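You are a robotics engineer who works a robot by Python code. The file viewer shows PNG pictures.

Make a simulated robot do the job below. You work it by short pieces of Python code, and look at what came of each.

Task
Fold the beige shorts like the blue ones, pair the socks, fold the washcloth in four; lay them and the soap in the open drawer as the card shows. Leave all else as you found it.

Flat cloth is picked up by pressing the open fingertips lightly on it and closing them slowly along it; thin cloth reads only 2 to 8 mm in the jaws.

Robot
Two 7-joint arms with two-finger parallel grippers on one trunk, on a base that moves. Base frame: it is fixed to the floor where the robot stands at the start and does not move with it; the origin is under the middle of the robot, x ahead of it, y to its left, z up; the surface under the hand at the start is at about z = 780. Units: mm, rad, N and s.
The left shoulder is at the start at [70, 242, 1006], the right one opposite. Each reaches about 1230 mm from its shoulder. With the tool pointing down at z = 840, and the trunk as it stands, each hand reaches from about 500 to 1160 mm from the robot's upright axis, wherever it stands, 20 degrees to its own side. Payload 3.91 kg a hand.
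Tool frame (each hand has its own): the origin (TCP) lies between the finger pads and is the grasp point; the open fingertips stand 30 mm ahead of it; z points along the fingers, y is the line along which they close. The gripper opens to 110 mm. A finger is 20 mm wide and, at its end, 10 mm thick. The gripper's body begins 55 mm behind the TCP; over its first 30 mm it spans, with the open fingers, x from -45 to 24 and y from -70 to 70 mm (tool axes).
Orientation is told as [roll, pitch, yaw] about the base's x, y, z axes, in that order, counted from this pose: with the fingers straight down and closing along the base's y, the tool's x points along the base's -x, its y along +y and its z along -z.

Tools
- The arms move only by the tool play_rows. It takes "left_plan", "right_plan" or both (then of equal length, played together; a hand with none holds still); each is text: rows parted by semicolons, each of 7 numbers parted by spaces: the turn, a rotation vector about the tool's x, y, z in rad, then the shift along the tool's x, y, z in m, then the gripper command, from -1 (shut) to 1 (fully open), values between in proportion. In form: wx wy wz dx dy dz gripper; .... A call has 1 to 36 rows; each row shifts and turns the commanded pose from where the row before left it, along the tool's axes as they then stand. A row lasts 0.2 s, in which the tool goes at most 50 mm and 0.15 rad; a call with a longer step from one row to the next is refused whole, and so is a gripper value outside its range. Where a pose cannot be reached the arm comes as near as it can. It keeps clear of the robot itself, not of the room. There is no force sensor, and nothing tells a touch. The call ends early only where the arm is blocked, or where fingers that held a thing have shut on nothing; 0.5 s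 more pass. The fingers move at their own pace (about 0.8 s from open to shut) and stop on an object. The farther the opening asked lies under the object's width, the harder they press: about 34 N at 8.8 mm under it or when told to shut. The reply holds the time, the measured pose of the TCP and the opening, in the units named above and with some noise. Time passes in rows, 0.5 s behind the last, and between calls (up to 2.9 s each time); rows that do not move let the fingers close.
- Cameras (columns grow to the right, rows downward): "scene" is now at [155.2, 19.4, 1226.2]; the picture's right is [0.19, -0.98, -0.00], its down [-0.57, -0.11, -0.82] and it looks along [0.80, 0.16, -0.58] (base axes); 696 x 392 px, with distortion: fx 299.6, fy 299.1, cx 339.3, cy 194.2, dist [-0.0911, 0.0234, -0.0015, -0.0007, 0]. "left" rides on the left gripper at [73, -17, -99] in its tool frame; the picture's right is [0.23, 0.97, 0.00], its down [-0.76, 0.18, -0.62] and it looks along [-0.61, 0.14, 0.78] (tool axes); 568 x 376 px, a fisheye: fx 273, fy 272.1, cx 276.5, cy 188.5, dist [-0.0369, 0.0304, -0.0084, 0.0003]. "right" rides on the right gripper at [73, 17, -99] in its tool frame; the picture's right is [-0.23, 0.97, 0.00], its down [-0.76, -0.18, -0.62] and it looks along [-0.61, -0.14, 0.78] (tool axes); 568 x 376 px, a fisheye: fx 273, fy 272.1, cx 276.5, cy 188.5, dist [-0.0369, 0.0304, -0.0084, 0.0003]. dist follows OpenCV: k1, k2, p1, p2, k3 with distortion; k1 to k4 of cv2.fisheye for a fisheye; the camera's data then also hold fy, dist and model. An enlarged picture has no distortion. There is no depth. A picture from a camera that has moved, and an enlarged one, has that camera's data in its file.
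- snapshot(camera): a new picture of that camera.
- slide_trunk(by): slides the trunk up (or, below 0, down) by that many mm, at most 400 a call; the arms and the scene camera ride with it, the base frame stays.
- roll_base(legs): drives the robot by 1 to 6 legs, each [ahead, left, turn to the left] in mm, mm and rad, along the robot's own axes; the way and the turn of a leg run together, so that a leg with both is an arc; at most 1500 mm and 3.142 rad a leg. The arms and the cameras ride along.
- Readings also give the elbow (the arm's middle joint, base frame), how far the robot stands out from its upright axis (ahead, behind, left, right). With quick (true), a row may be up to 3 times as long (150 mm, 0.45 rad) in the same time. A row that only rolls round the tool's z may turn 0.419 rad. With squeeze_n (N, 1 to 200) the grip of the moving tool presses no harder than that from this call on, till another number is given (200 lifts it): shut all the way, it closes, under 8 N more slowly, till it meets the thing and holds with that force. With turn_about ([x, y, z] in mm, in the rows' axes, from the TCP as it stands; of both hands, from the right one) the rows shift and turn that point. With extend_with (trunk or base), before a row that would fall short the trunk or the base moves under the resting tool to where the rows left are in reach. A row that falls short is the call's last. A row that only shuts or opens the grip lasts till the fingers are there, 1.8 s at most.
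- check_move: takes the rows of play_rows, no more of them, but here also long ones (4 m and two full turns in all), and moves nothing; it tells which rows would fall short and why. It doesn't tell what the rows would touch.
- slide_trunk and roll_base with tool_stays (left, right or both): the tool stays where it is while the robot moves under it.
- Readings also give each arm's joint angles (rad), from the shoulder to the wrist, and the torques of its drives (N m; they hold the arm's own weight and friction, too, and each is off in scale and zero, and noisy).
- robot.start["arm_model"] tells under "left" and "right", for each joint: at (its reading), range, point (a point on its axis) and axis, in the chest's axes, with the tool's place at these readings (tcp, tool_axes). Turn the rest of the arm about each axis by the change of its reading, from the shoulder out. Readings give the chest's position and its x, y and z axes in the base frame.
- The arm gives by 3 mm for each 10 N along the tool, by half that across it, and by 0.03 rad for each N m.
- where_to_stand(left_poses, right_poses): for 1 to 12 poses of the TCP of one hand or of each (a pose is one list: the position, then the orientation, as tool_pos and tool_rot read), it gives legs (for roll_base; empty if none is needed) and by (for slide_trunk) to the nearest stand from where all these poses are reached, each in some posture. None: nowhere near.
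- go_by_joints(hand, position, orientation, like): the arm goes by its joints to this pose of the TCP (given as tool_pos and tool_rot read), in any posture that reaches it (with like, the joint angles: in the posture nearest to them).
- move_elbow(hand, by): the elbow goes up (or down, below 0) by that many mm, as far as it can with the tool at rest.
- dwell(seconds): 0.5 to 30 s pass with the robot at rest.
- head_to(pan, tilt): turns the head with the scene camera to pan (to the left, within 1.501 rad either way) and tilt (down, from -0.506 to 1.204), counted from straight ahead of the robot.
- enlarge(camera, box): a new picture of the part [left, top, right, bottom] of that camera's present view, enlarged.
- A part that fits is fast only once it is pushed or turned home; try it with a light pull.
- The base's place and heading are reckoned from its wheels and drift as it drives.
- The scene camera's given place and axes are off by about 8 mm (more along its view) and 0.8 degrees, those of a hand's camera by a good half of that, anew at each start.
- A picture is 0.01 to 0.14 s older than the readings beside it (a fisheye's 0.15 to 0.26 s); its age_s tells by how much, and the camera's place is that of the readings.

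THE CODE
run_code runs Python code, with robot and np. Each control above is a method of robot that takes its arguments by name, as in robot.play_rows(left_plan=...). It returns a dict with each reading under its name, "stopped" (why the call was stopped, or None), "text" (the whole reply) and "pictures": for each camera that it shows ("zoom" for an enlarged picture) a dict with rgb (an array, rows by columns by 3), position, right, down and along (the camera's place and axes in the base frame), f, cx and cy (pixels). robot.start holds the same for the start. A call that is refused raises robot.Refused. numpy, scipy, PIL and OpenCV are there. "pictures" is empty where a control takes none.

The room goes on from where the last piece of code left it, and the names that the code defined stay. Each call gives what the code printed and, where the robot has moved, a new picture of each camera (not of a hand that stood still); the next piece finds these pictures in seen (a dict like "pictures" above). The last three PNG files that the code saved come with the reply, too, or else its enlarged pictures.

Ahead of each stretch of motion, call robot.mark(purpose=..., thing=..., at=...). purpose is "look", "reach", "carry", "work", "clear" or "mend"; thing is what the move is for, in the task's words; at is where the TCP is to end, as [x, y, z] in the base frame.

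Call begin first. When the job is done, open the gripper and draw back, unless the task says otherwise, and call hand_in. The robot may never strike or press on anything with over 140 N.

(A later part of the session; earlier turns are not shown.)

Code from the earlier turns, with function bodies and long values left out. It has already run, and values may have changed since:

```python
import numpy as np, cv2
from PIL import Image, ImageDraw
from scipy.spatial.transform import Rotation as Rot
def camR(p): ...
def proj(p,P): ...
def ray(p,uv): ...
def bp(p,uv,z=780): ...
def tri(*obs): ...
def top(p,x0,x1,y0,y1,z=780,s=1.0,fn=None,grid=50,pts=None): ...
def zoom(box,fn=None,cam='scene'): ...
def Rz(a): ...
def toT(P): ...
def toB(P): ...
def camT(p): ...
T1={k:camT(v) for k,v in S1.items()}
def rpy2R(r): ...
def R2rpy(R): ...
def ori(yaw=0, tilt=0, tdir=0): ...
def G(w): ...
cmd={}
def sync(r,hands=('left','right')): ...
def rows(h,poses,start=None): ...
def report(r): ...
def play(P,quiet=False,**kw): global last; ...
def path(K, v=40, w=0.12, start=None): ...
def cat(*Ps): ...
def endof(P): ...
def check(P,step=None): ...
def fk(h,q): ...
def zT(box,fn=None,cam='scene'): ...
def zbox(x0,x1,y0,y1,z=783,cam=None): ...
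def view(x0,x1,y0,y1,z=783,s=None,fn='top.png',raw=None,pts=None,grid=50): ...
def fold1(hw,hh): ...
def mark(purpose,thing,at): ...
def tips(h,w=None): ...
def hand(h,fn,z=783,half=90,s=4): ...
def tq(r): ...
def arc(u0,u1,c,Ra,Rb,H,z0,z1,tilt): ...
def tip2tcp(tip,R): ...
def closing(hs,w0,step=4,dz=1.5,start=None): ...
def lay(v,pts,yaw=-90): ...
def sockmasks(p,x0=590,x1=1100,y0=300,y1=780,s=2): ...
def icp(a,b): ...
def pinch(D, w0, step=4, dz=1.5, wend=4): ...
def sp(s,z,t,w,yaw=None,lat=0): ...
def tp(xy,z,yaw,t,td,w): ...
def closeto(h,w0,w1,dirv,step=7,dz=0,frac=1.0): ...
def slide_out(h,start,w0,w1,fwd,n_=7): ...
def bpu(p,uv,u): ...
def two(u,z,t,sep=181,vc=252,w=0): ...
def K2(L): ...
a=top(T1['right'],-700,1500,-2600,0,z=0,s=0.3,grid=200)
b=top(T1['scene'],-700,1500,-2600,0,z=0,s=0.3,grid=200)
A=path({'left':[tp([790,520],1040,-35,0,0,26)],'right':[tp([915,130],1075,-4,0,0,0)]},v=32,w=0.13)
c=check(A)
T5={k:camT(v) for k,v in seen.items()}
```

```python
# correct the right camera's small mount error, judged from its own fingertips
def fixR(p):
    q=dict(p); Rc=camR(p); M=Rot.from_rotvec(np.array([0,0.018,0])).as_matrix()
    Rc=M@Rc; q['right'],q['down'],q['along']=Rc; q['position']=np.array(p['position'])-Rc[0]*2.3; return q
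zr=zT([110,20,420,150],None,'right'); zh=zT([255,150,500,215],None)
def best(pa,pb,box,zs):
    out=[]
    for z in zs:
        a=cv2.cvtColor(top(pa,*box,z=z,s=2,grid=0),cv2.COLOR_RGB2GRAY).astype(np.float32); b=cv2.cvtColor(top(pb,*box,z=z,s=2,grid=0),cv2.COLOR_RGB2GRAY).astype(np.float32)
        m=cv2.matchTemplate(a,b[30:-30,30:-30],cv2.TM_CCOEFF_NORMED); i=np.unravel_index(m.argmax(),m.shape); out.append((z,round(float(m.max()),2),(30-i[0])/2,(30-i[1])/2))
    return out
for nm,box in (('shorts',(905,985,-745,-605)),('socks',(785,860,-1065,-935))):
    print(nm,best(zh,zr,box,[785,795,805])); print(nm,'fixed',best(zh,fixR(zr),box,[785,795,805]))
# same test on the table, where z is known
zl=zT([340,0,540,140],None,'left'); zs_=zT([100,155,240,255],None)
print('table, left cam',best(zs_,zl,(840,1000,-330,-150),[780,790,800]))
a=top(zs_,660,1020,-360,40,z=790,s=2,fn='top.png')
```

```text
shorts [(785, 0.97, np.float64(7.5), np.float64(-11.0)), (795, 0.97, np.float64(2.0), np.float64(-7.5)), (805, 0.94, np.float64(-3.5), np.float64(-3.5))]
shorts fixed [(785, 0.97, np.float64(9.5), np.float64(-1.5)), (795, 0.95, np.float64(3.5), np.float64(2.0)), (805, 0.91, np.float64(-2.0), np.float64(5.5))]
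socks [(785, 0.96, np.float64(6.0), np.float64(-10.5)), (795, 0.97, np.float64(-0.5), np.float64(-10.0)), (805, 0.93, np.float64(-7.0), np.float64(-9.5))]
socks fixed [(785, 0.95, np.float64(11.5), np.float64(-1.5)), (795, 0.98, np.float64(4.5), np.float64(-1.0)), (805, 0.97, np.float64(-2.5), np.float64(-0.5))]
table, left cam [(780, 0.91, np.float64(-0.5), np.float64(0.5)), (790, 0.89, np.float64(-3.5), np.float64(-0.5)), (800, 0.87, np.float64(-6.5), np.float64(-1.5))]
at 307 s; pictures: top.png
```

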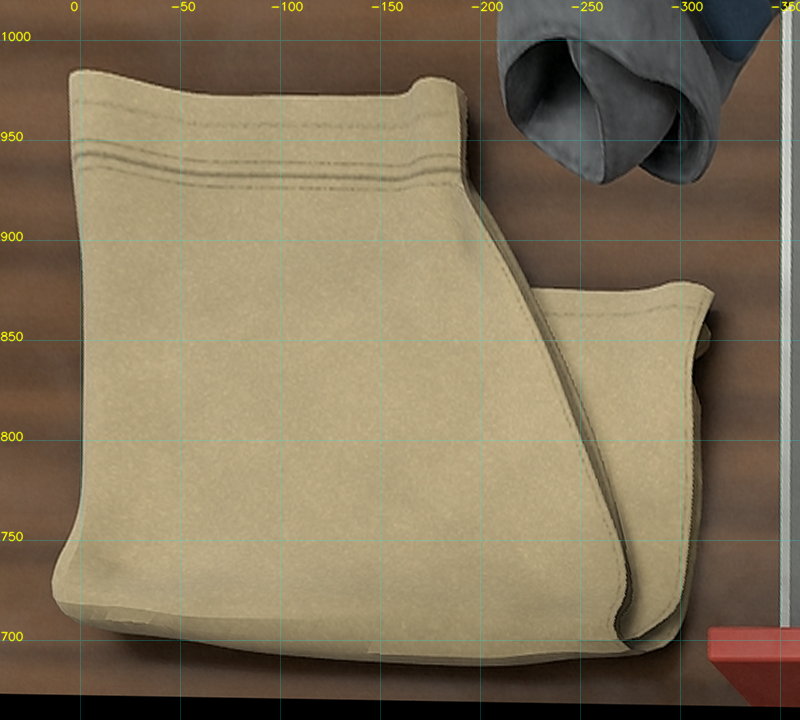

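```python
za_=zT([385,90,450,170],'a.png'); zb_=fixR(zT([195,0,355,220],'b.png','right'))
zc_=zT([0,150,140,330],'c.png','left')
```

```text
at 307 s; pictures: a.png, b.png, c.png
```

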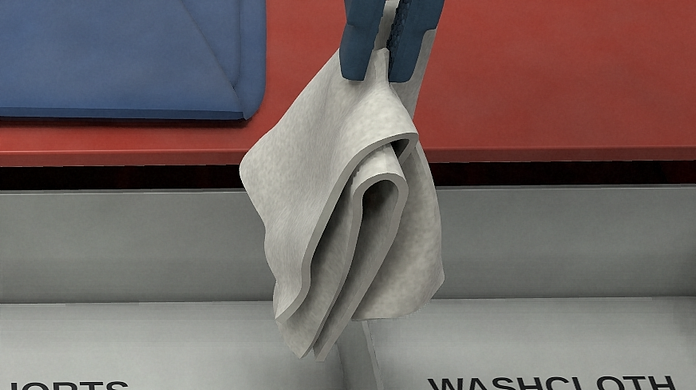

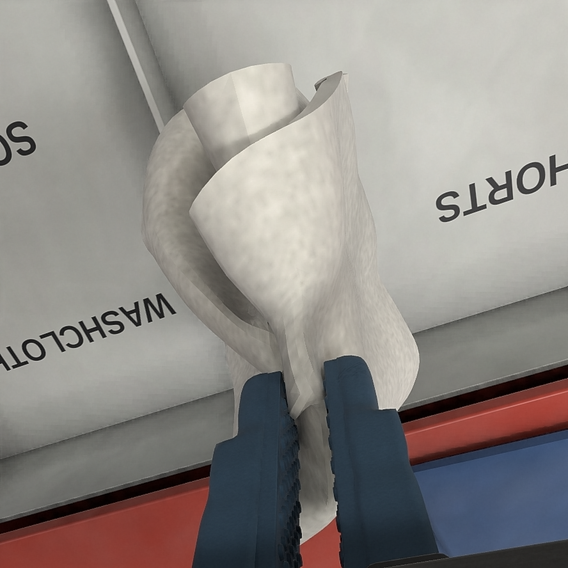

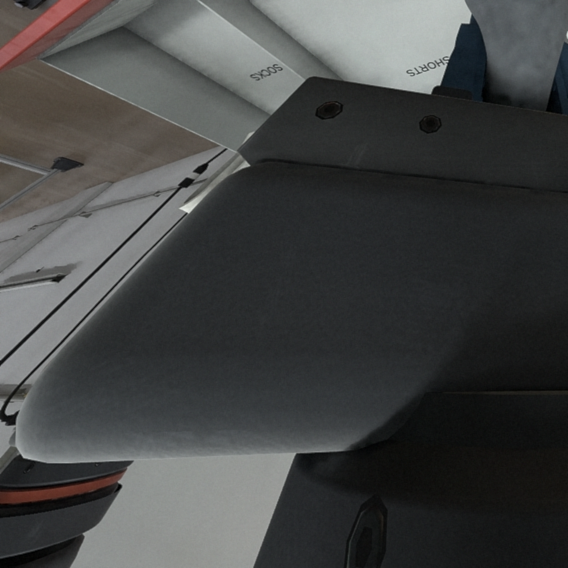

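```python
tipR=cmd['right'][0]+30*cmd['right'][1][:,2]
for nm,a,b in [('near L outer',[277,320],[343,74]),('far L',[240,168],[418,355]),('outer apex',[416,135],[190,210]),('inner apex',[400,180],[185,100]),('bulge R',[443,283],[143,235])]:
    P_,e=tri((za_,a),(zb_,b)); print(nm,(P_-tipR).round(),e)
```

```text
near L outer [ -61.   34. -104.] [array([-0.3, -0.2]), array([-0.4, -0.1])]
far L [ 42.  39. -97.] [array([1.7, 1. ]), array([2.5, 0.8])]
outer apex [-56.  -7.   8.] [array([-2.7, -0.1]), array([-5.7,  0.7])]
inner apex [-71.  -1.  -3.] [array([ 0.3, -0.1]), array([ 0.8, -0.1])]
bulge R [ -38.  -53. -103.] [array([-2.3,  0.1]), array([-2.9,  0.6])]
at 307 s; pictures: none, as the robot has not moved
```

```python
def tq_(xy,z,yaw,t,td,w):
    R=ori(yaw,t,td); return (tip2tcp([xy[0],xy[1],z],R),R,w)
A=path({'right':[tq_([912,-990],1015,-2,18,-90,0),tq_([918,-1036],922,0,35,-90,0),tq_([920,-1002],868,0,35,-90,0),tq_([921,-953],820,0,26,-90,0)],
        'left':[tq_([775,-540],1035,-50,0,0,26),tq_([768,-610],1030,-60,0,0,26),tq_([764,-635],1026,-64,0,0,26),tq_([762,-650],1024,-66,0,0,26)]},v=[36,24,16,14])
c=check(A)
if 'every row' in c['text']:
    mark('carry','washcloth',A['right'][-1][0]); r=play(A)
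    zw=view(800,1040,-1140,-860,z=808,s=3,raw='a.png'); zr=fixR(zT([60,0,400,240],'b.png','right'))
```

```text
every row is in reach
t=311.8
 left [ 762.1 -648.5 1053.1] err [ 0.1  1.5 -0.9] rot err [ 0.3 -0.   0.2] w=27.0 j=[1.39, 0.52, -1.51, 2.21, 1.42, -1.65, 0.56] elbow [ 782. -149. 1218.]
 right [ 921.3 -940.7  847.2] err [ 0.3 -0.8  0.2] rot err [-0.1  0.1  0.1] w=8.5 j=[1.43, 0.82, -1.94, 1.86, -2.02, 1.56, -2.01] elbow [  669. -1239.  1236.]
at 313 s; pictures: scene, right, left, a.png, top.png, b.png
```

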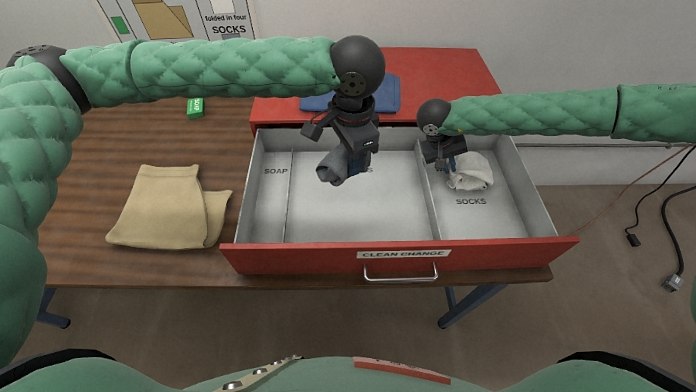

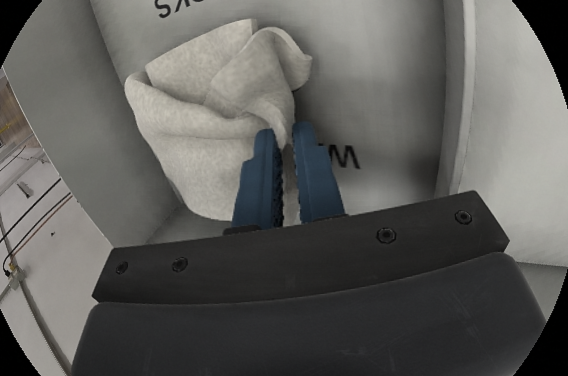

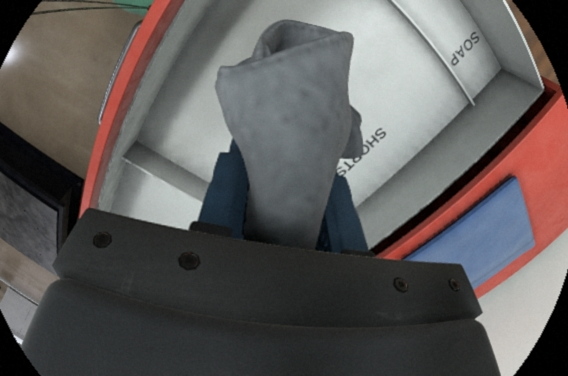

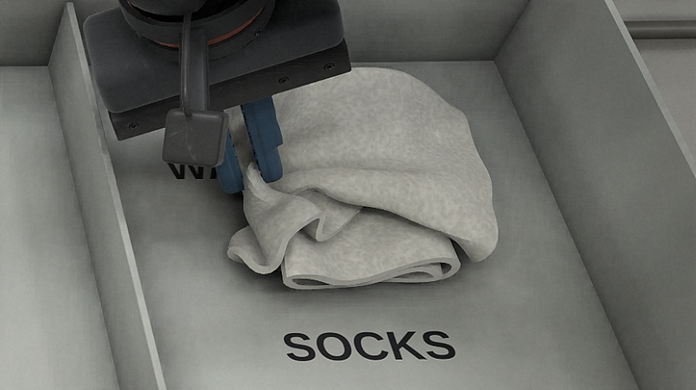

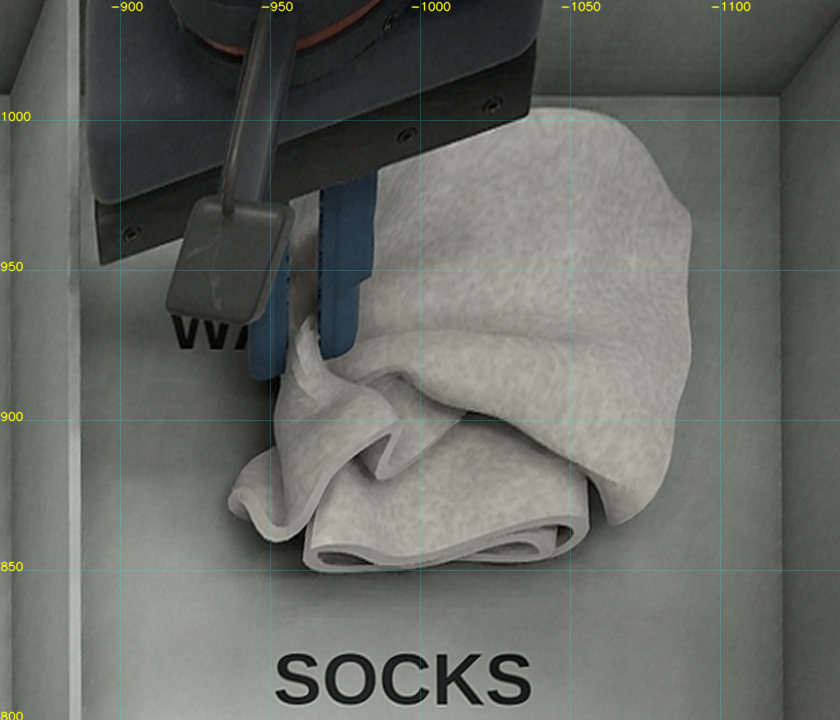

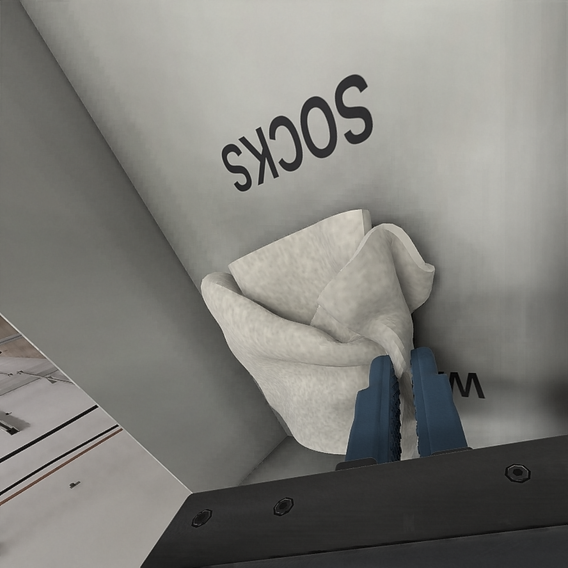

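```python
print({h:(np.round(cmd[h][0],1),cmd[h][2]) for h in cmd})
from PIL import Image
ps={}
for c in ['scene','right','left']:
    r=robot.snapshot(camera=c); ps[c]=r['pictures'][c]
    im=Image.fromarray(ps[c]['rgb']); im=im.resize((im.width*2,im.height*2),Image.LANCZOS); im.save(f'{c}_now.png')
print(r['text'])
```

```text
{'left': (array([ 762., -650., 1054.]), np.float64(26.0)), 'right': (array([ 921. , -939.8,  847. ]), np.float64(0.0))}
taken
at 315 s; pictures: scene_now.png, right_now.png, left_now.png
```

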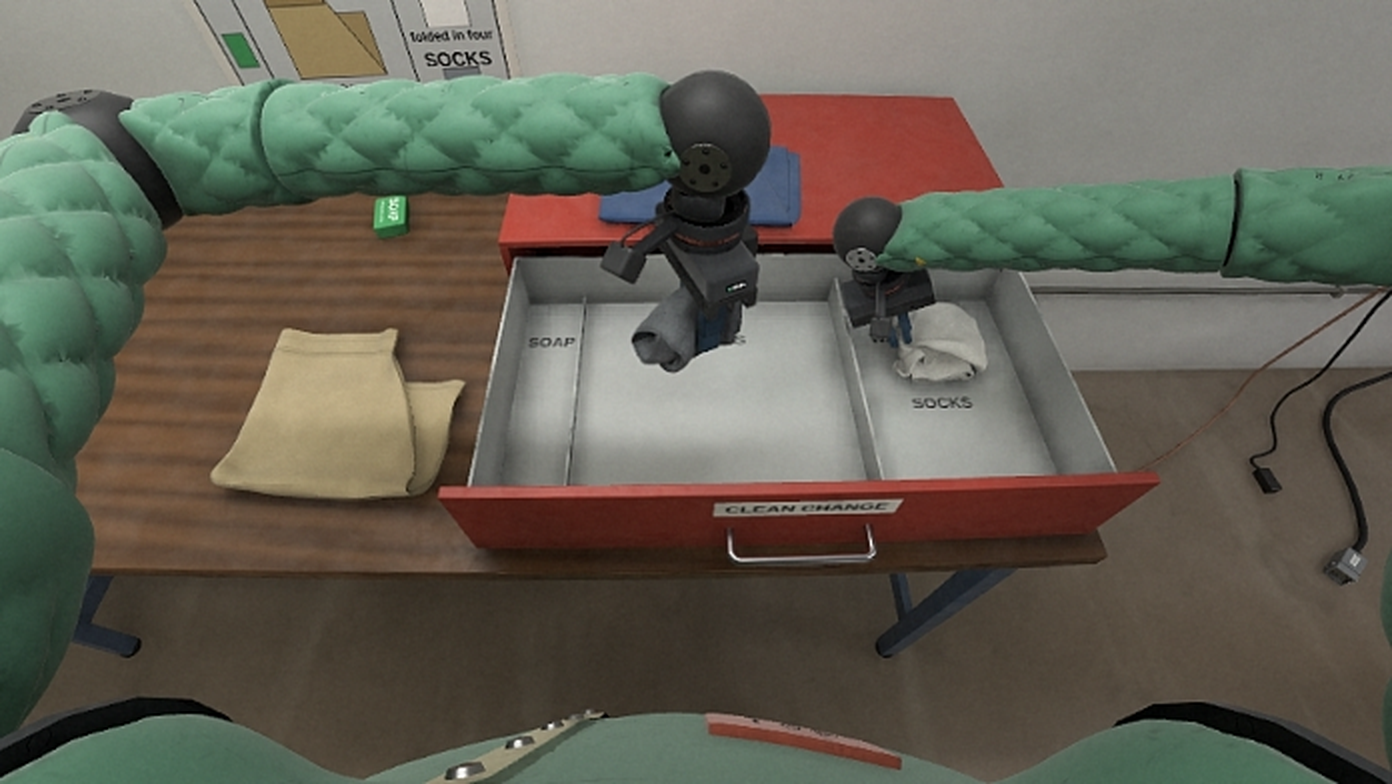

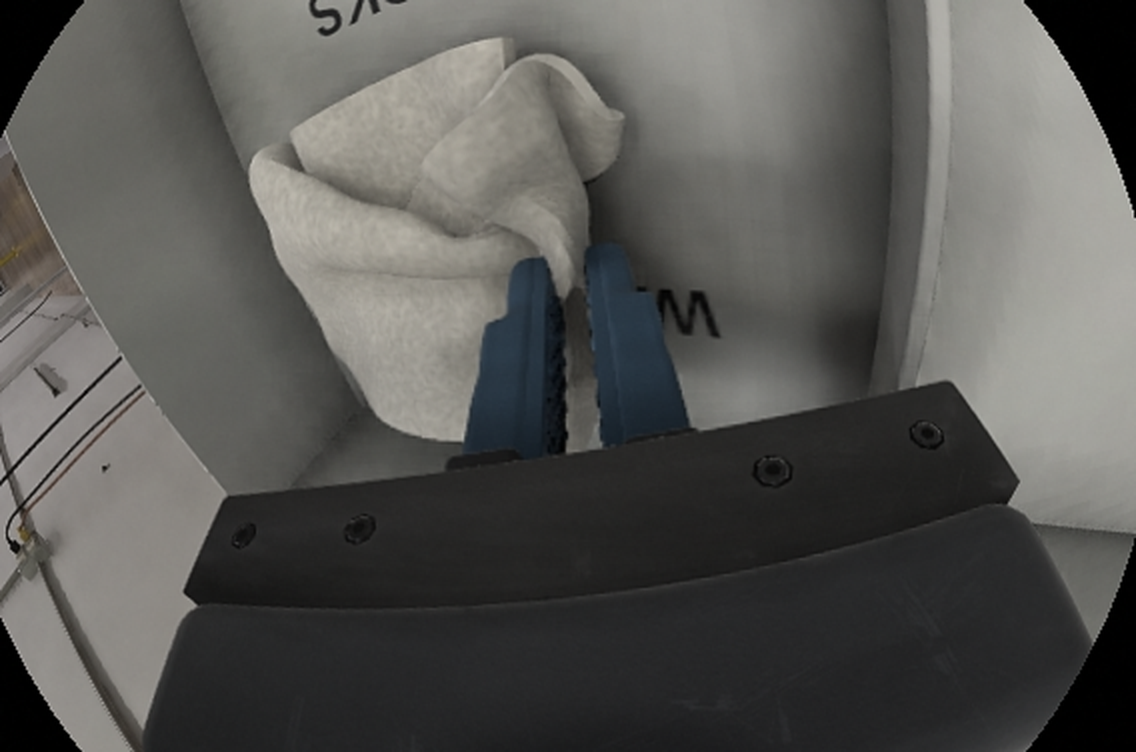

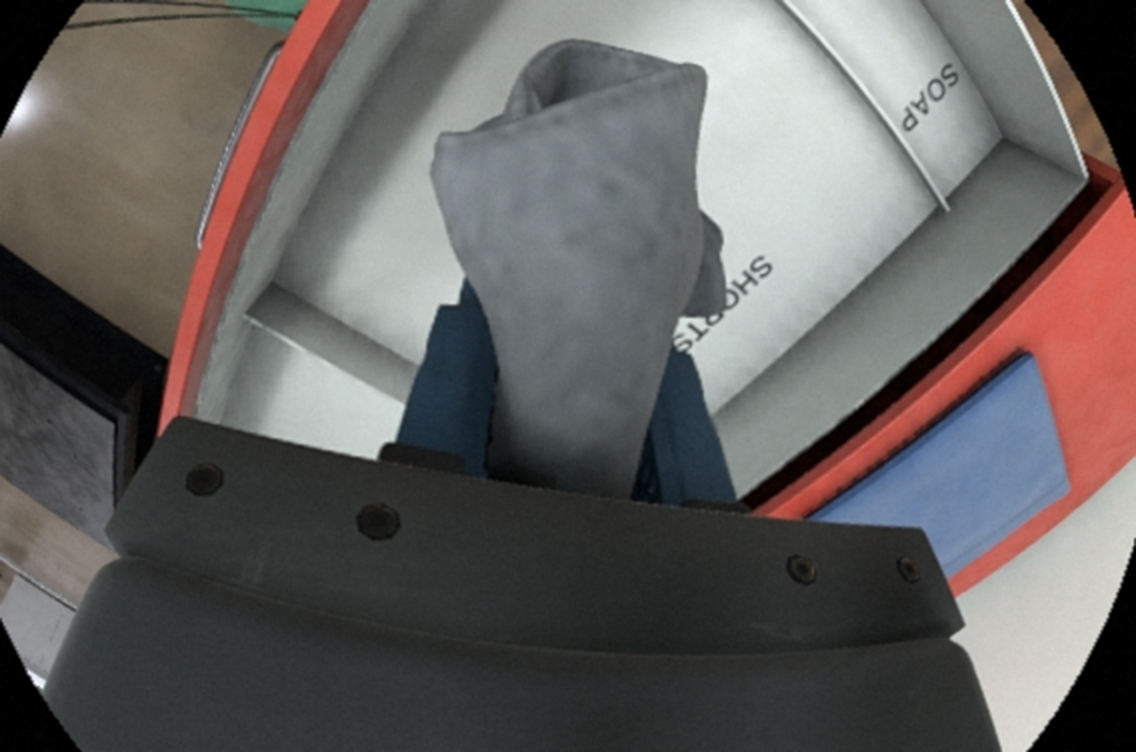

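```python
p=zT([430,130,510,200],'z0.png')
mark('mend','washcloth',[915,-1000,1050])
P=path({'right':[tq_([919,-985],900,0,14,-90,0),tq_([915,-1000],1020,0,0,0,0)]},v=30)
r=play(P)
p1=zT([420,70,540,200],'z1.png')
r=robot.snapshot(camera='right'); pr=camT(r['pictures']['right'])
Image.fromarray(pr['rgb']).resize((1136,752),Image.LANCZOS).save('r.png')
```

```text
t=317.5
 left [ 762.1 -648.7 1053.2] err [ 0.1  1.3 -0.8] rot err [ 0.3 -0.   0.2] w=27.0 j=[1.39, 0.52, -1.51, 2.21, 1.42, -1.64, 0.56] elbow [ 782. -147. 1219.]
 right [  915.2 -1000.   1049.7] err [ 0.2  0.  -0.3] rot err [ 0.2 -0.2  0.1] w=8.0 j=[1.6, 1.13, -1.72, 1.98, -1.62, 1.44, -2.31] elbow [  541. -1338.  1308.]
at 318 s; pictures: scene, right, z0.png, z1.png, r.png
```

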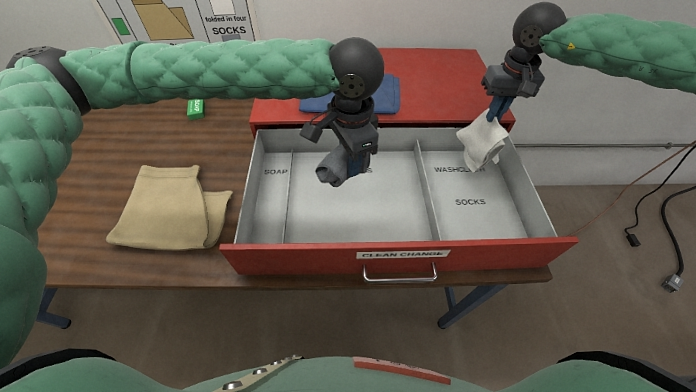

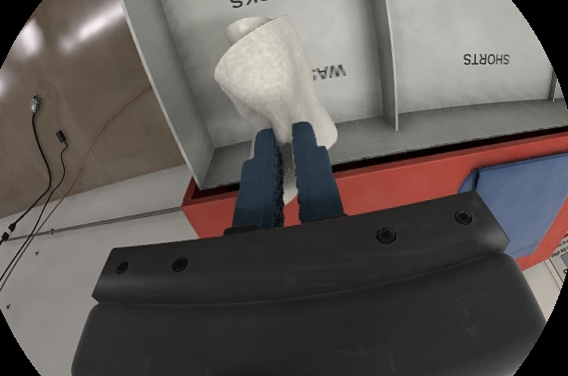

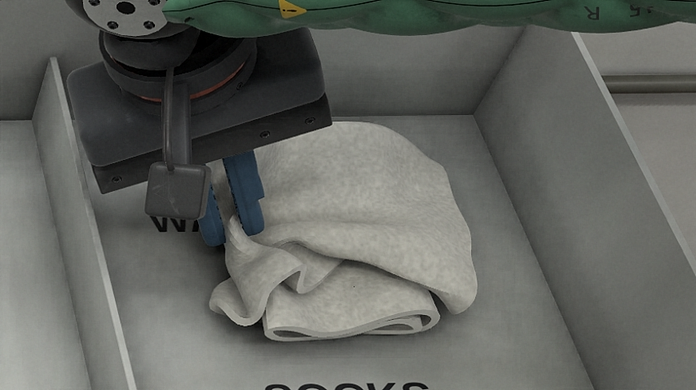

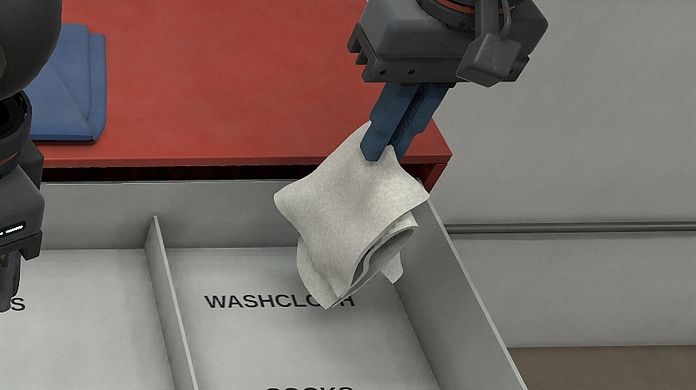

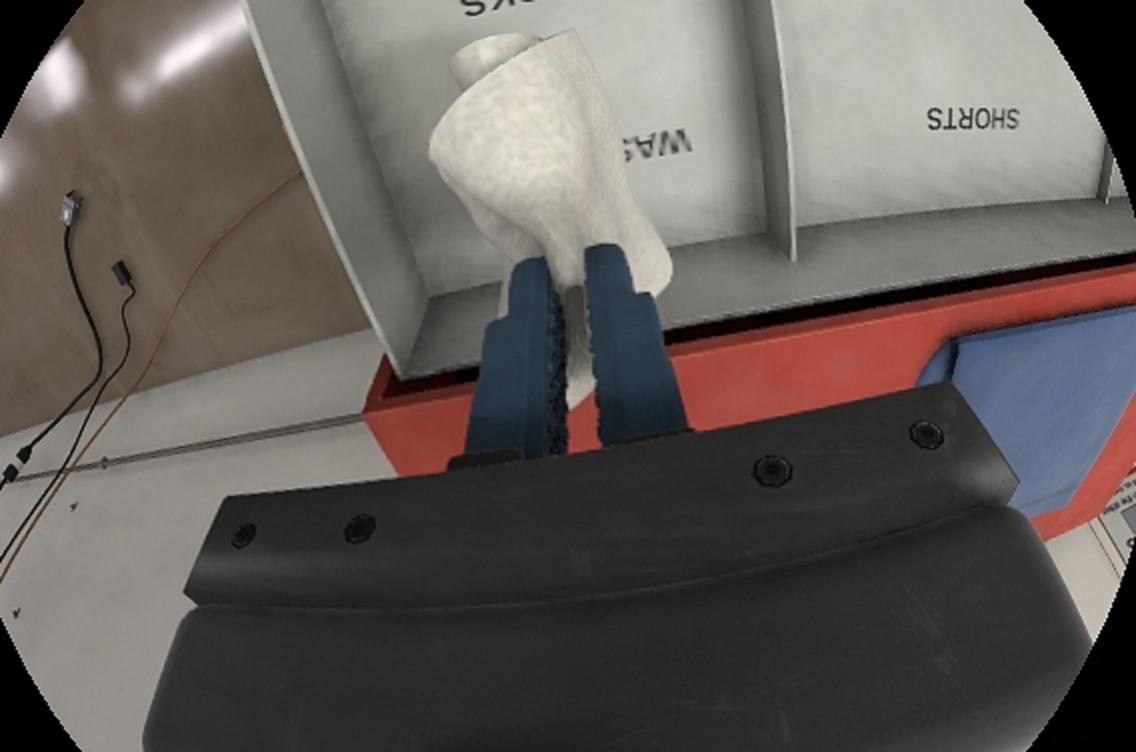

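```python
p1=zT([445,105,525,180],'z1.png')
p2=zT([190,0,360,170],'z2.png',cam='right')
p3=zT([0,0,568,376],'z3.png',cam='left')
print(p1['position'])
```

```text
[ 364.7 -621.4 1496.1]
at 322 s; pictures: z1.png, z2.png, z3.png
```

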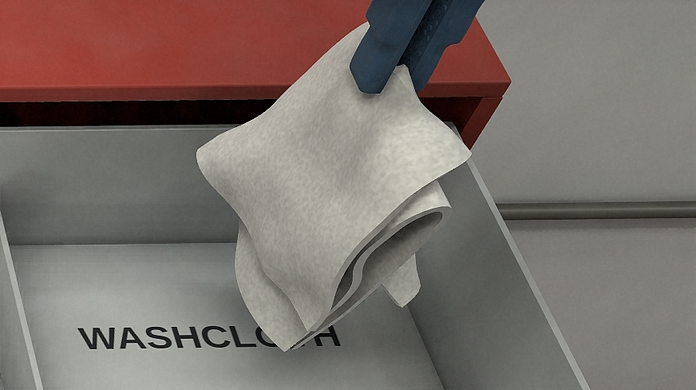

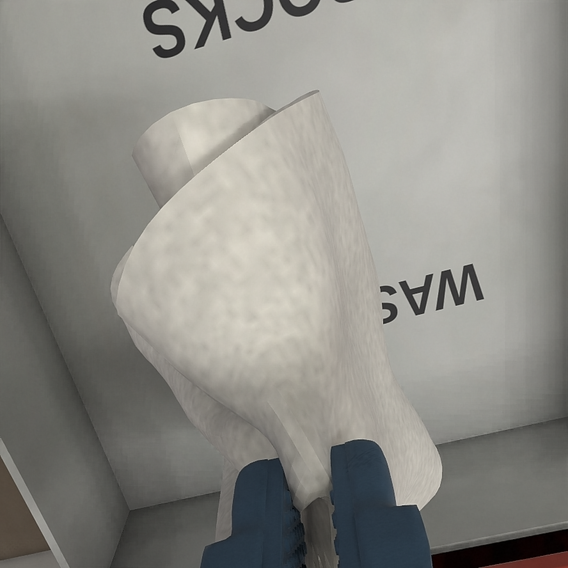

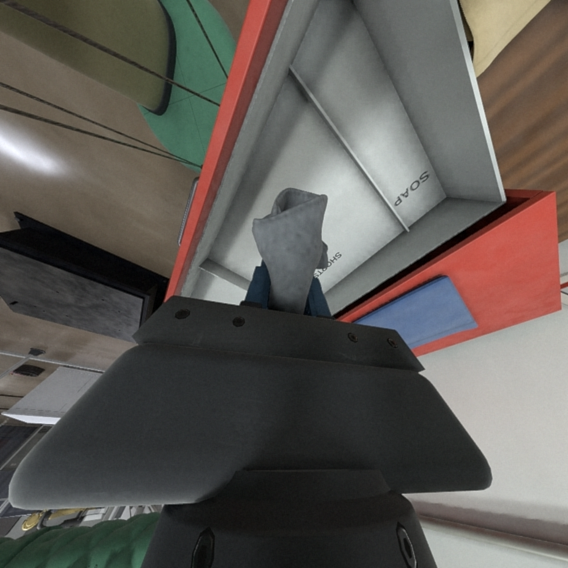

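```python
p1=zT([305,135,385,195],'z1.png')
p2=zT([180,0,400,260],'z2.png',cam='left')
print(cmd['left'][1].round(2))
for k in robot.start['arm_model']['left']:
    print(k, robot.start['arm_model']['left'][k])
```

```text
[[-0.4  0.9  0. ]
 [ 0.9  0.4  0. ]
 [ 0.   0.  -1. ]]
at [1.80205, 1.15384, -1.55526, 2.14047, 1.7668, -1.70676, 1.0006]
range [[-1.15192, 2.96706], [-0.40143, 2.56563], [-2.56563, 2.56563], [0.03491, 2.51327], [-2.86234, 2.86234], [-2.00713, 2.00713], [-3.00197, 3.00197]]
point [[61.6, 155.2, 1.4], [61.6, 241.8, 1.4], [125.4, 390.1, 17.1], [307.1, 721.2, 62.4], [422.2, 608.4, 92.9], [603.0, 325.2, 141.4], [603.9, 325.3, 86.4]]
axis [[0.0, -1.0, -0.0007], [-0.2373, -0.0007, 0.9714], [-0.3934, -0.9143, -0.0968], [0.2511, -0.0056, -0.9679], [-0.5326, 0.8342, -0.143], [-0.8417, -0.5398, -0.0141], [-0.016, -0.0012, 0.9999]]
slides [False, False, False, False, False, False, False]
tcp [606.1, 325.5, -48.5]
tool_axes [[-0.9999, 0.0, -0.016], [0.0, 1.0, 0.0012], [0.016, 0.0012, -0.9999]]
at 323 s; pictures: z1.png, z2.png
```

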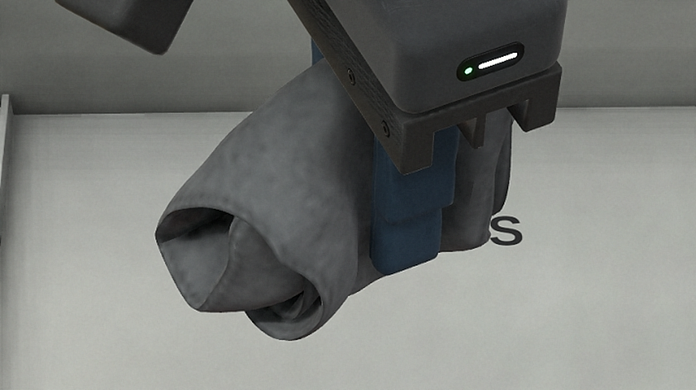

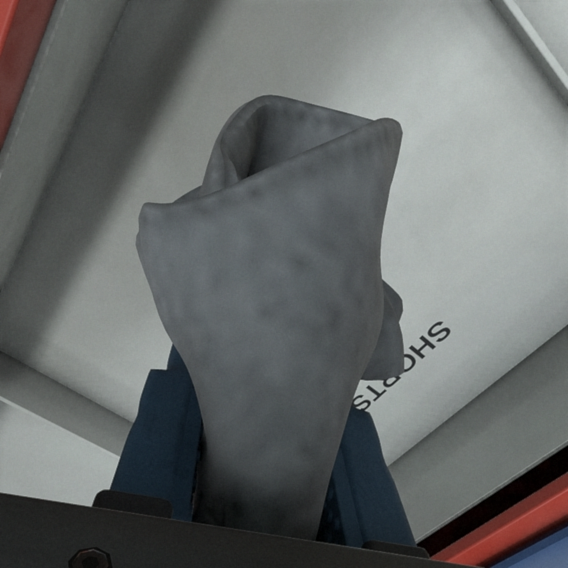

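```python
BOX={'front':(633,649,-1160,-360,780,912),'back':(1022,1030,-1136,-385,780,897),'cab':(1035,1400,-1160,-360,780,924),
     'lwall':(649,1030,-393,-385,780,897),'rwall':(649,1030,-1136,-1128,780,897),'div':(649,1022,-872,-868,780,850),'sdiv':(649,1022,-485,-480,780,815)}
def handpts(h,pose):
    p,R,w=pose; L=[]
    for z,t in ((30,10),(10,10),(5,18),(-25,20),(-55,22)):
        for sx in(-10,10):
            for sy in(-1,1):
                for tt in (0,t): L.append([sx,sy*(w/2+tt),z])
    for z,x0,x1 in((-55,-45,24),(-70,-45,24),(-85,-45,24),(-115,-45,35)):
        for x in np.linspace(x0,x1,4):
            for y in np.linspace(-70,70,7): L.append([x,y,z])
    c=np.array([73,-17 if h=='left' else 17,-99])
    for a in(-20,20):
        for b in(-20,20):
            for d in(-25,15): L.append(c+[a,b,d])
    return p+np.array(L,float)@R.T
def clear(P,show=True):
    out={}
    for h in P:
        for i,q in enumerate(P[h]):
            X=handpts(h,q)
            for n,(a,b,c,d,e,f) in BOX.items():
                D=np.maximum(np.maximum([a,c,e]-X,X-[b,d,f]),0); m=np.linalg.norm(D,axis=1).min()
                if m<out.get((h,n),(40,))[0]: out[(h,n)]=(round(float(m),1),i)
    if len(P)==2:
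        from scipy.spatial.distance import cdist
        ds=[cdist(handpts('left',a),handpts('right',b)).min() for a,b in zip(P['left'],P['right'])]
        out['hands']=(round(float(min(ds)),1),int(np.argmin(ds)))
    if show: print(out)
    return out
Ps=path({'left':[tq_([745,-900],965,-84,0,0,26),tq_([738,-1008],880,-90,0,0,26),tq_([738,-1014],806,-90,0,0,26)],
         'right':[tq_([950,-1110],1110,0,0,0,0),tq_([955,-1130],1120,0,0,0,0),tq_([955,-1130],1120,0,0,0,0)]},v=[42,35,18])
clear(Ps); r=check(Ps); print(len(Ps['left']))
```

```text
{('left', 'front'): (19.0, 13), 'hands': (170.3, 6)}
every row is in reach
16
at 323 s; pictures: scene
```

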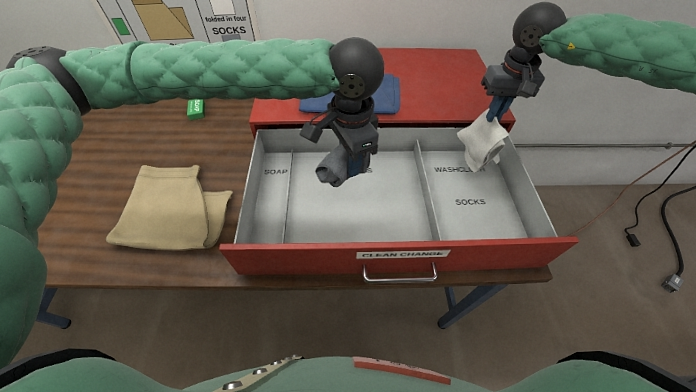

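```python
mark('carry','socks',Ps['left'][-1][0])
r=play(Ps); tq(r)
p1=zT([420,150,560,250],'z1.png')
p2=zT([140,0,440,300],'z2.png',cam='left')
p3=zT([130,0,400,250],'z3.png',cam='right')
```

```text
t=326.9
 left [  738.5 -1012.5   836.5] err [0.5 1.5 0.5] rot err [ 0.   0.1 -0.1] w=26.8 j=[1.2, -0.18, -1.75, 1.5, 1.2, -1.44, 0.18] elbow [ 782. -514. 1109.]
 right [  955.  -1129.8  1150.2] err [-0.   0.2  0.2] rot err [ 0.2 -0.2  0.1] w=8.0 j=[1.71, 1.22, -1.66, 1.8, -1.52, 1.59, -2.58] elbow [  501. -1357.  1333.]
{'left': [40.7, -6.4, 17.7, 6.4, -0.1, 0.1, -0.4], 'right': [24.1, -8.6, 21.7, 0.8, 0.5, 0.0, 0.1]}
at 327 s; pictures: scene, right, left, z1.png, z2.png, z3.png
```

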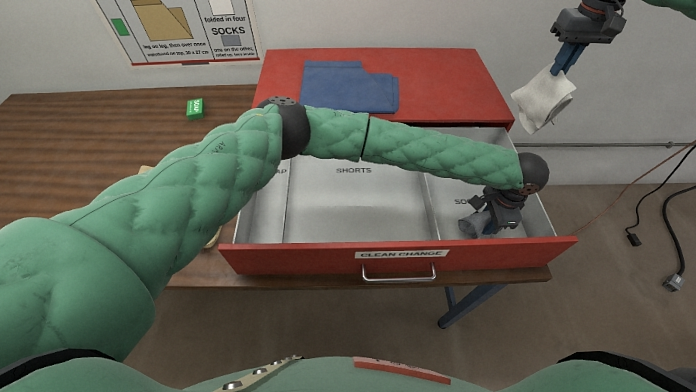

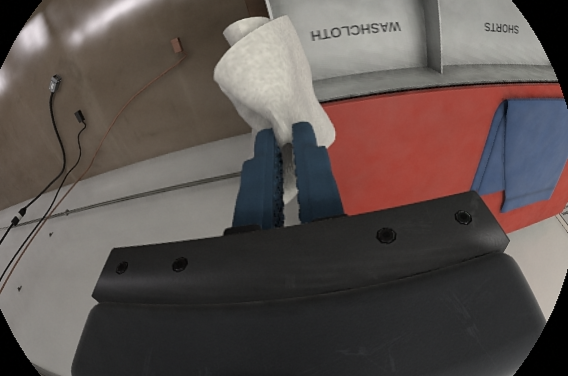

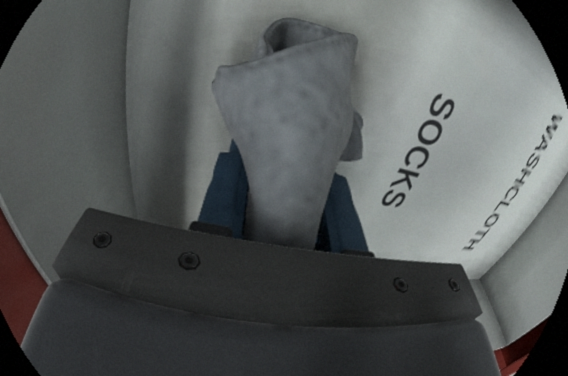

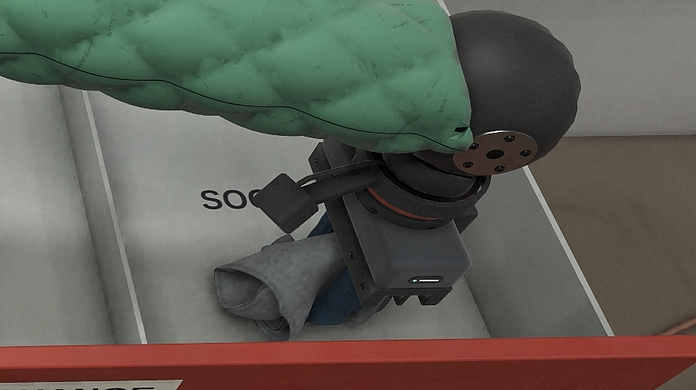

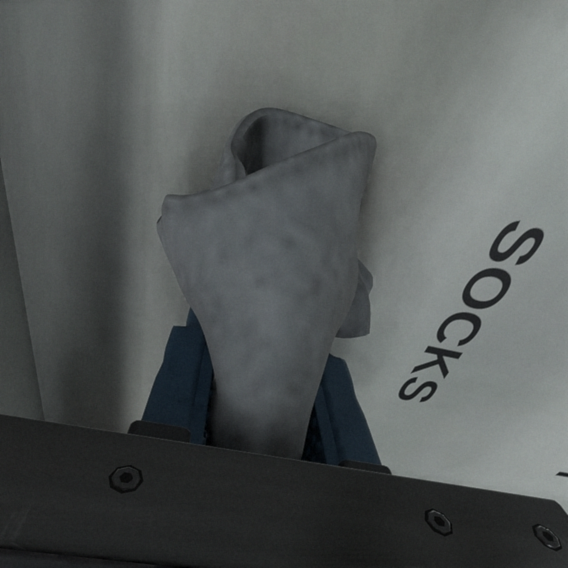

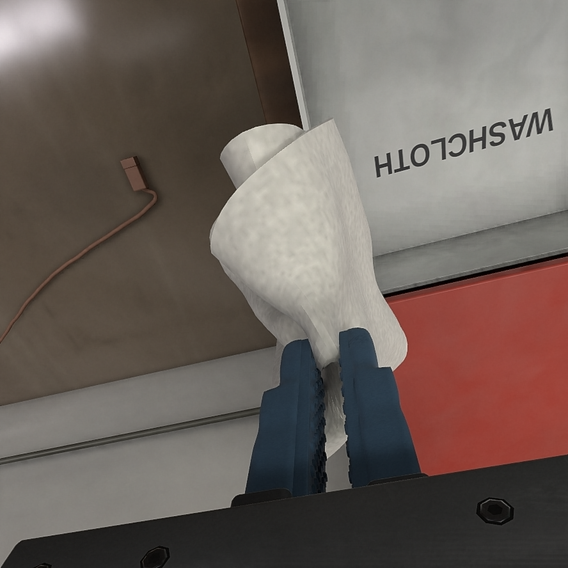

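```python
p,R,_=cmd['left']
mark('clear','socks',p+[0,0,4])
ws=[30,37,45,53,61,70,79,88,96]
P={'left':[(p+[0,0,-2+6*max(0,i-1)/7],R,w) for i,w in enumerate(ws)]}
r=play(P)
p1=zT([440,170,540,250],'z1.png')
p2=zT([140,0,440,300],'z2.png',cam='left')
```

```text
t=329.2
 left [  738.  -1012.6   839.3] err [-0.   1.4 -0.7] rot err [-0.   0.1  0. ] w=96.0 j=[1.21, -0.18, -1.75, 1.5, 1.21, -1.44, 0.18] elbow [ 784. -514. 1114.]
 right [  955.  -1130.   1149.9] err [ 0.   0.  -0.1] rot err [ 0.2 -0.2  0.1] w=8.0 j=[1.71, 1.22, -1.66, 1.8, -1.52, 1.59, -2.58] elbow [  501. -1357.  1333.]
at 329 s; pictures: scene, left, z1.png, z2.png
```

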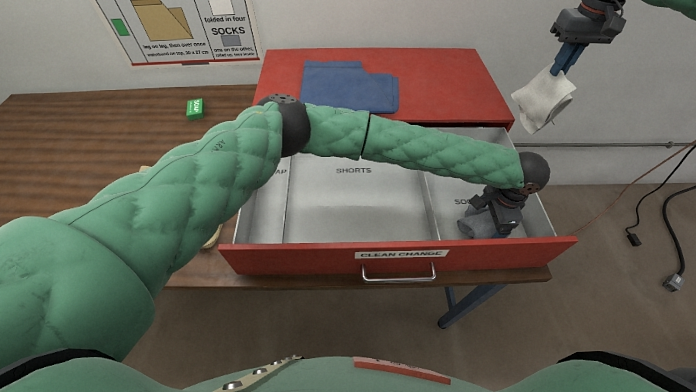

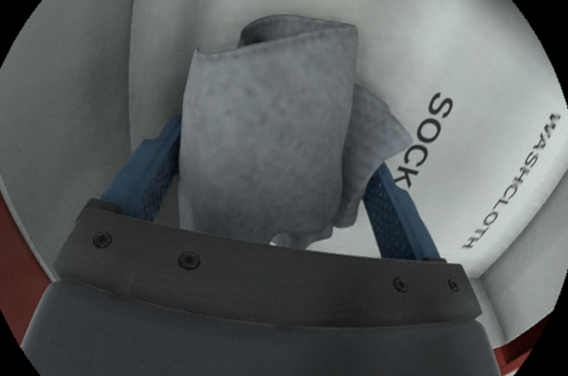

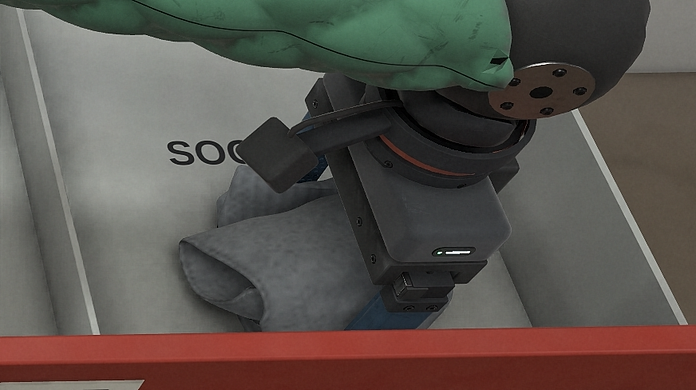

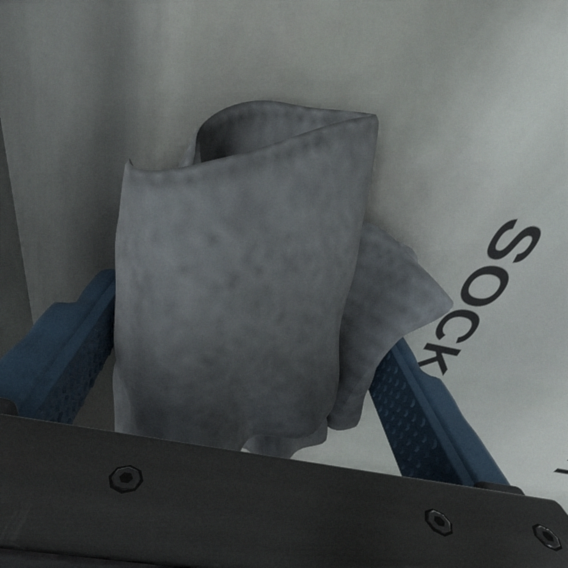

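```python
p,R,_=cmd['left']
P={'left':[(p+[0,0,2],R,103),(p+[0,0,5],R,110),(p+[0,0,9],R,110)]}
r=play(P)
p2=zT([140,0,440,300],'z2.png',cam='left')
```

```text
t=330.1
 left [  738.1 -1012.2   848.3] err [ 0.1  1.8 -0.7] rot err [0.1 0.2 0. ] w=110.0 j=[1.22, -0.18, -1.74, 1.51, 1.22, -1.45, 0.18] elbow [ 785. -514. 1118.]
 right [  955.1 -1129.9  1150.1] err [0.1 0.1 0.1] rot err [ 0.2 -0.2  0.1] w=8.0 j=[1.71, 1.22, -1.66, 1.8, -1.52, 1.59, -2.58] elbow [  501. -1357.  1333.]
at 330 s; pictures: scene, left, z2.png
```

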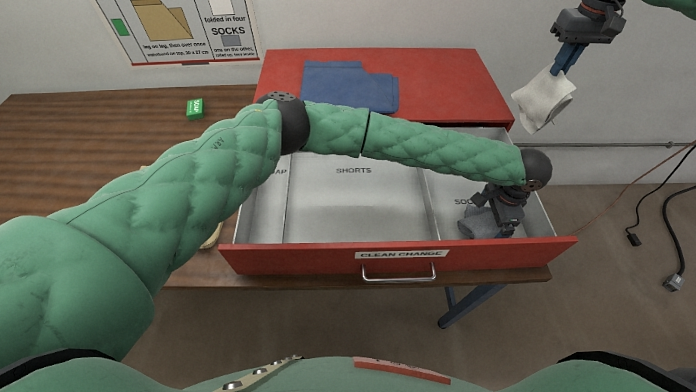

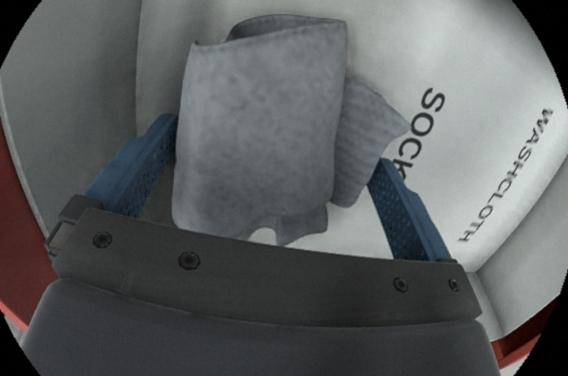

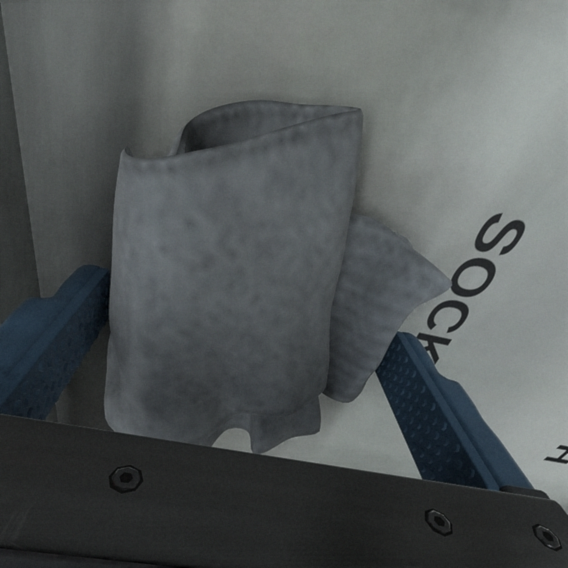

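```python
p,R,_=cmd['left']
mark('clear','socks',p+[8,0,70])
P=path({'left':[(p+[0,0,35],R,110),(p+[8,0,70],R,110)]},v=16)
r=play(P)
p1=zT([440,170,540,250],'z1.png')
p2=zT([120,0,420,300],'z2.png',cam='left')
_=top(p2,630,860,-1130,-880,z=810,s=3,fn='top.png')
```

```text
t=332.0
 left [  746.2 -1013.    918.8] err [ 0.2  1.  -0.2] rot err [0.1 0.2 0. ] w=110.0 j=[1.28, -0.17, -1.67, 1.56, 1.28, -1.51, 0.2] elbow [ 799. -511. 1153.]
 right [  955.1 -1129.9  1149.9] err [ 0.1  0.1 -0.1] rot err [ 0.2 -0.2  0.1] w=8.0 j=[1.71, 1.22, -1.66, 1.8, -1.52, 1.59, -2.58] elbow [  501. -1357.  1333.]
at 332 s; pictures: scene, left, z1.png, z2.png, top.png
```

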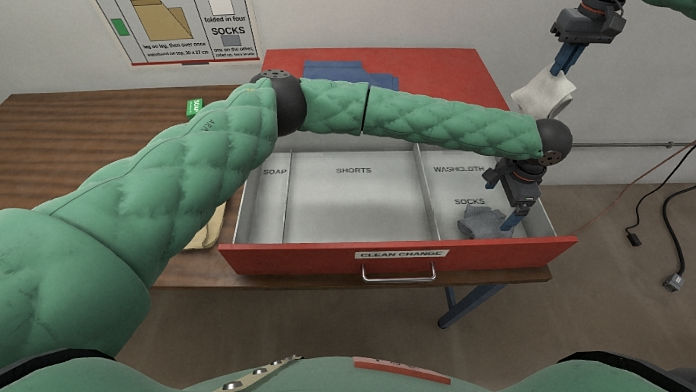

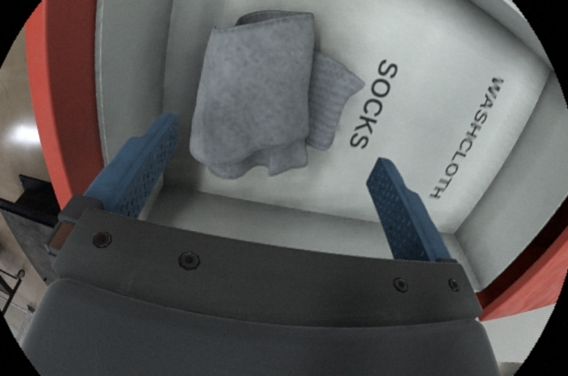

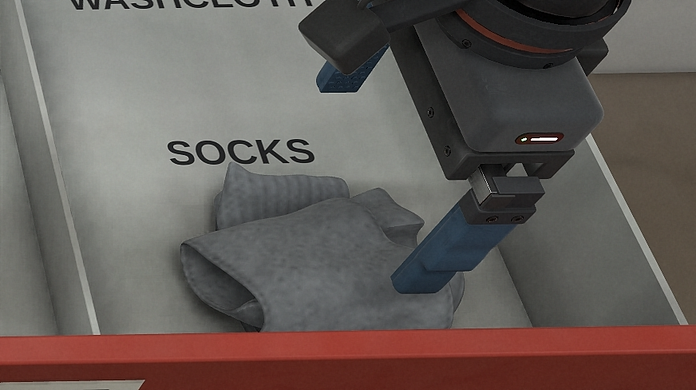

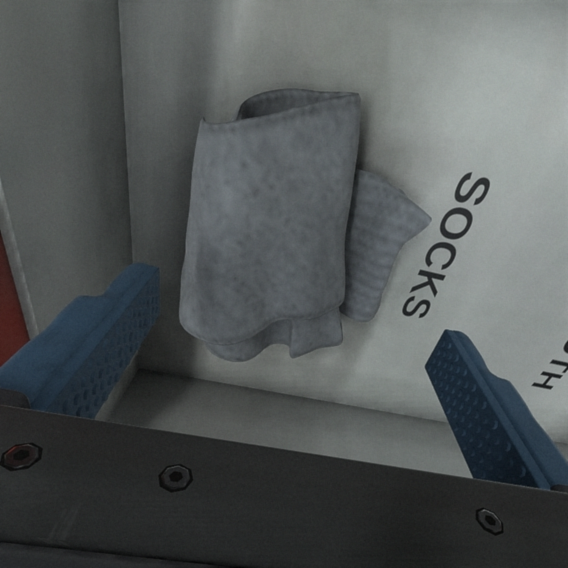

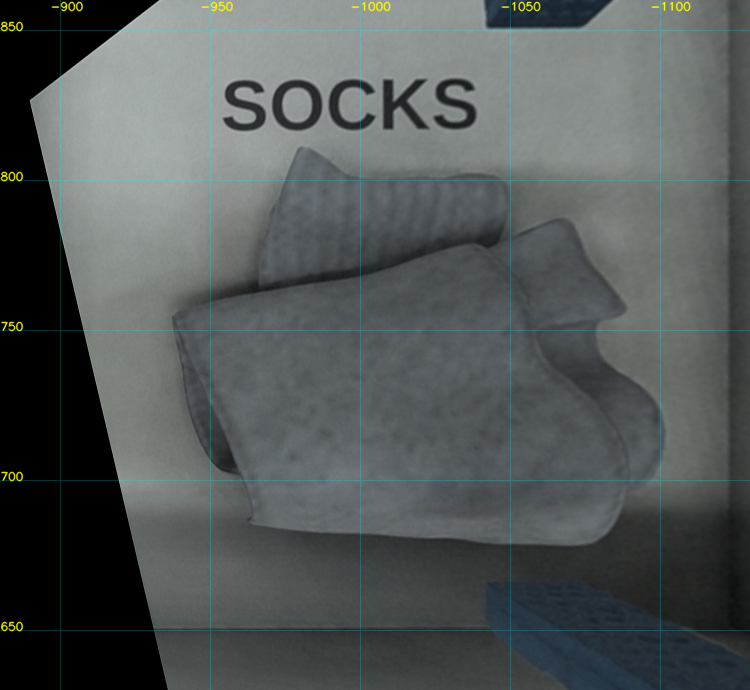

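```python
sock0=p2
KL=[tq_([755,-980],985,-90,0,0,100),tq_([760,-780],1020,-90,0,0,90),tq_([760,-560],1020,-90,0,0,80),tq_([760,-420],1010,-90,0,0,70),tq_([760,-350],1000,-90,0,0,64),tq_([760,-330],1000,-90,0,0,64),tq_([760,-330],1000,-90,0,0,64),tq_([760,-330],1000,-90,0,0,64)]
KR=[tq_([955,-1130],1120,0,0,0,0),tq_([925,-1080],1100,0,0,0,0),tq_([868,-945],1030,0,5,-90,0),tq_([845,-865],972,0,12,-90,0),tq_([835,-795],925,0,20,-90,0),tq_([832,-730],875,0,26,-90,0),tq_([830,-675],838,0,30,-90,0),tq_([830,-635],820,0,30,-90,0)]
P=path({'left':KL,'right':KR},v=[40,46,46,40,30,26,24,20])
clear(P); r=check(P); print(len(P['left']))
if 'every row' in r['text']:
    mark('mend','washcloth',P['right'][-1][0])
    r=play(P)
    pv=view(660,1020,-870,-490,z=810,raw='z1.png')
```

```text
{('left', 'front'): (35.9, 0), 'hands': (130.1, 3)}
every row is in reach
31
t=339.2
 left [ 760.  -329.2 1029.6] err [ 0.   0.8 -0.4] rot err [-0.1  0.1 -0.2] w=63.0 j=[1.36, 1.21, -1.53, 2.37, 1.4, -1.51, -0.39] elbow [ 527.  115. 1261.]
 right [ 830.3 -620.3  846.2] err [ 0.3 -0.3  0.2] rot err [ 0.1  0.1 -0.1] w=7.5 j=[1.37, 0.31, -1.92, 1.84, -1.87, 1.76, -1.54] elbow [ 799. -997. 1190.]
at 339 s; pictures: scene, right, left, z1.png, top.png
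```

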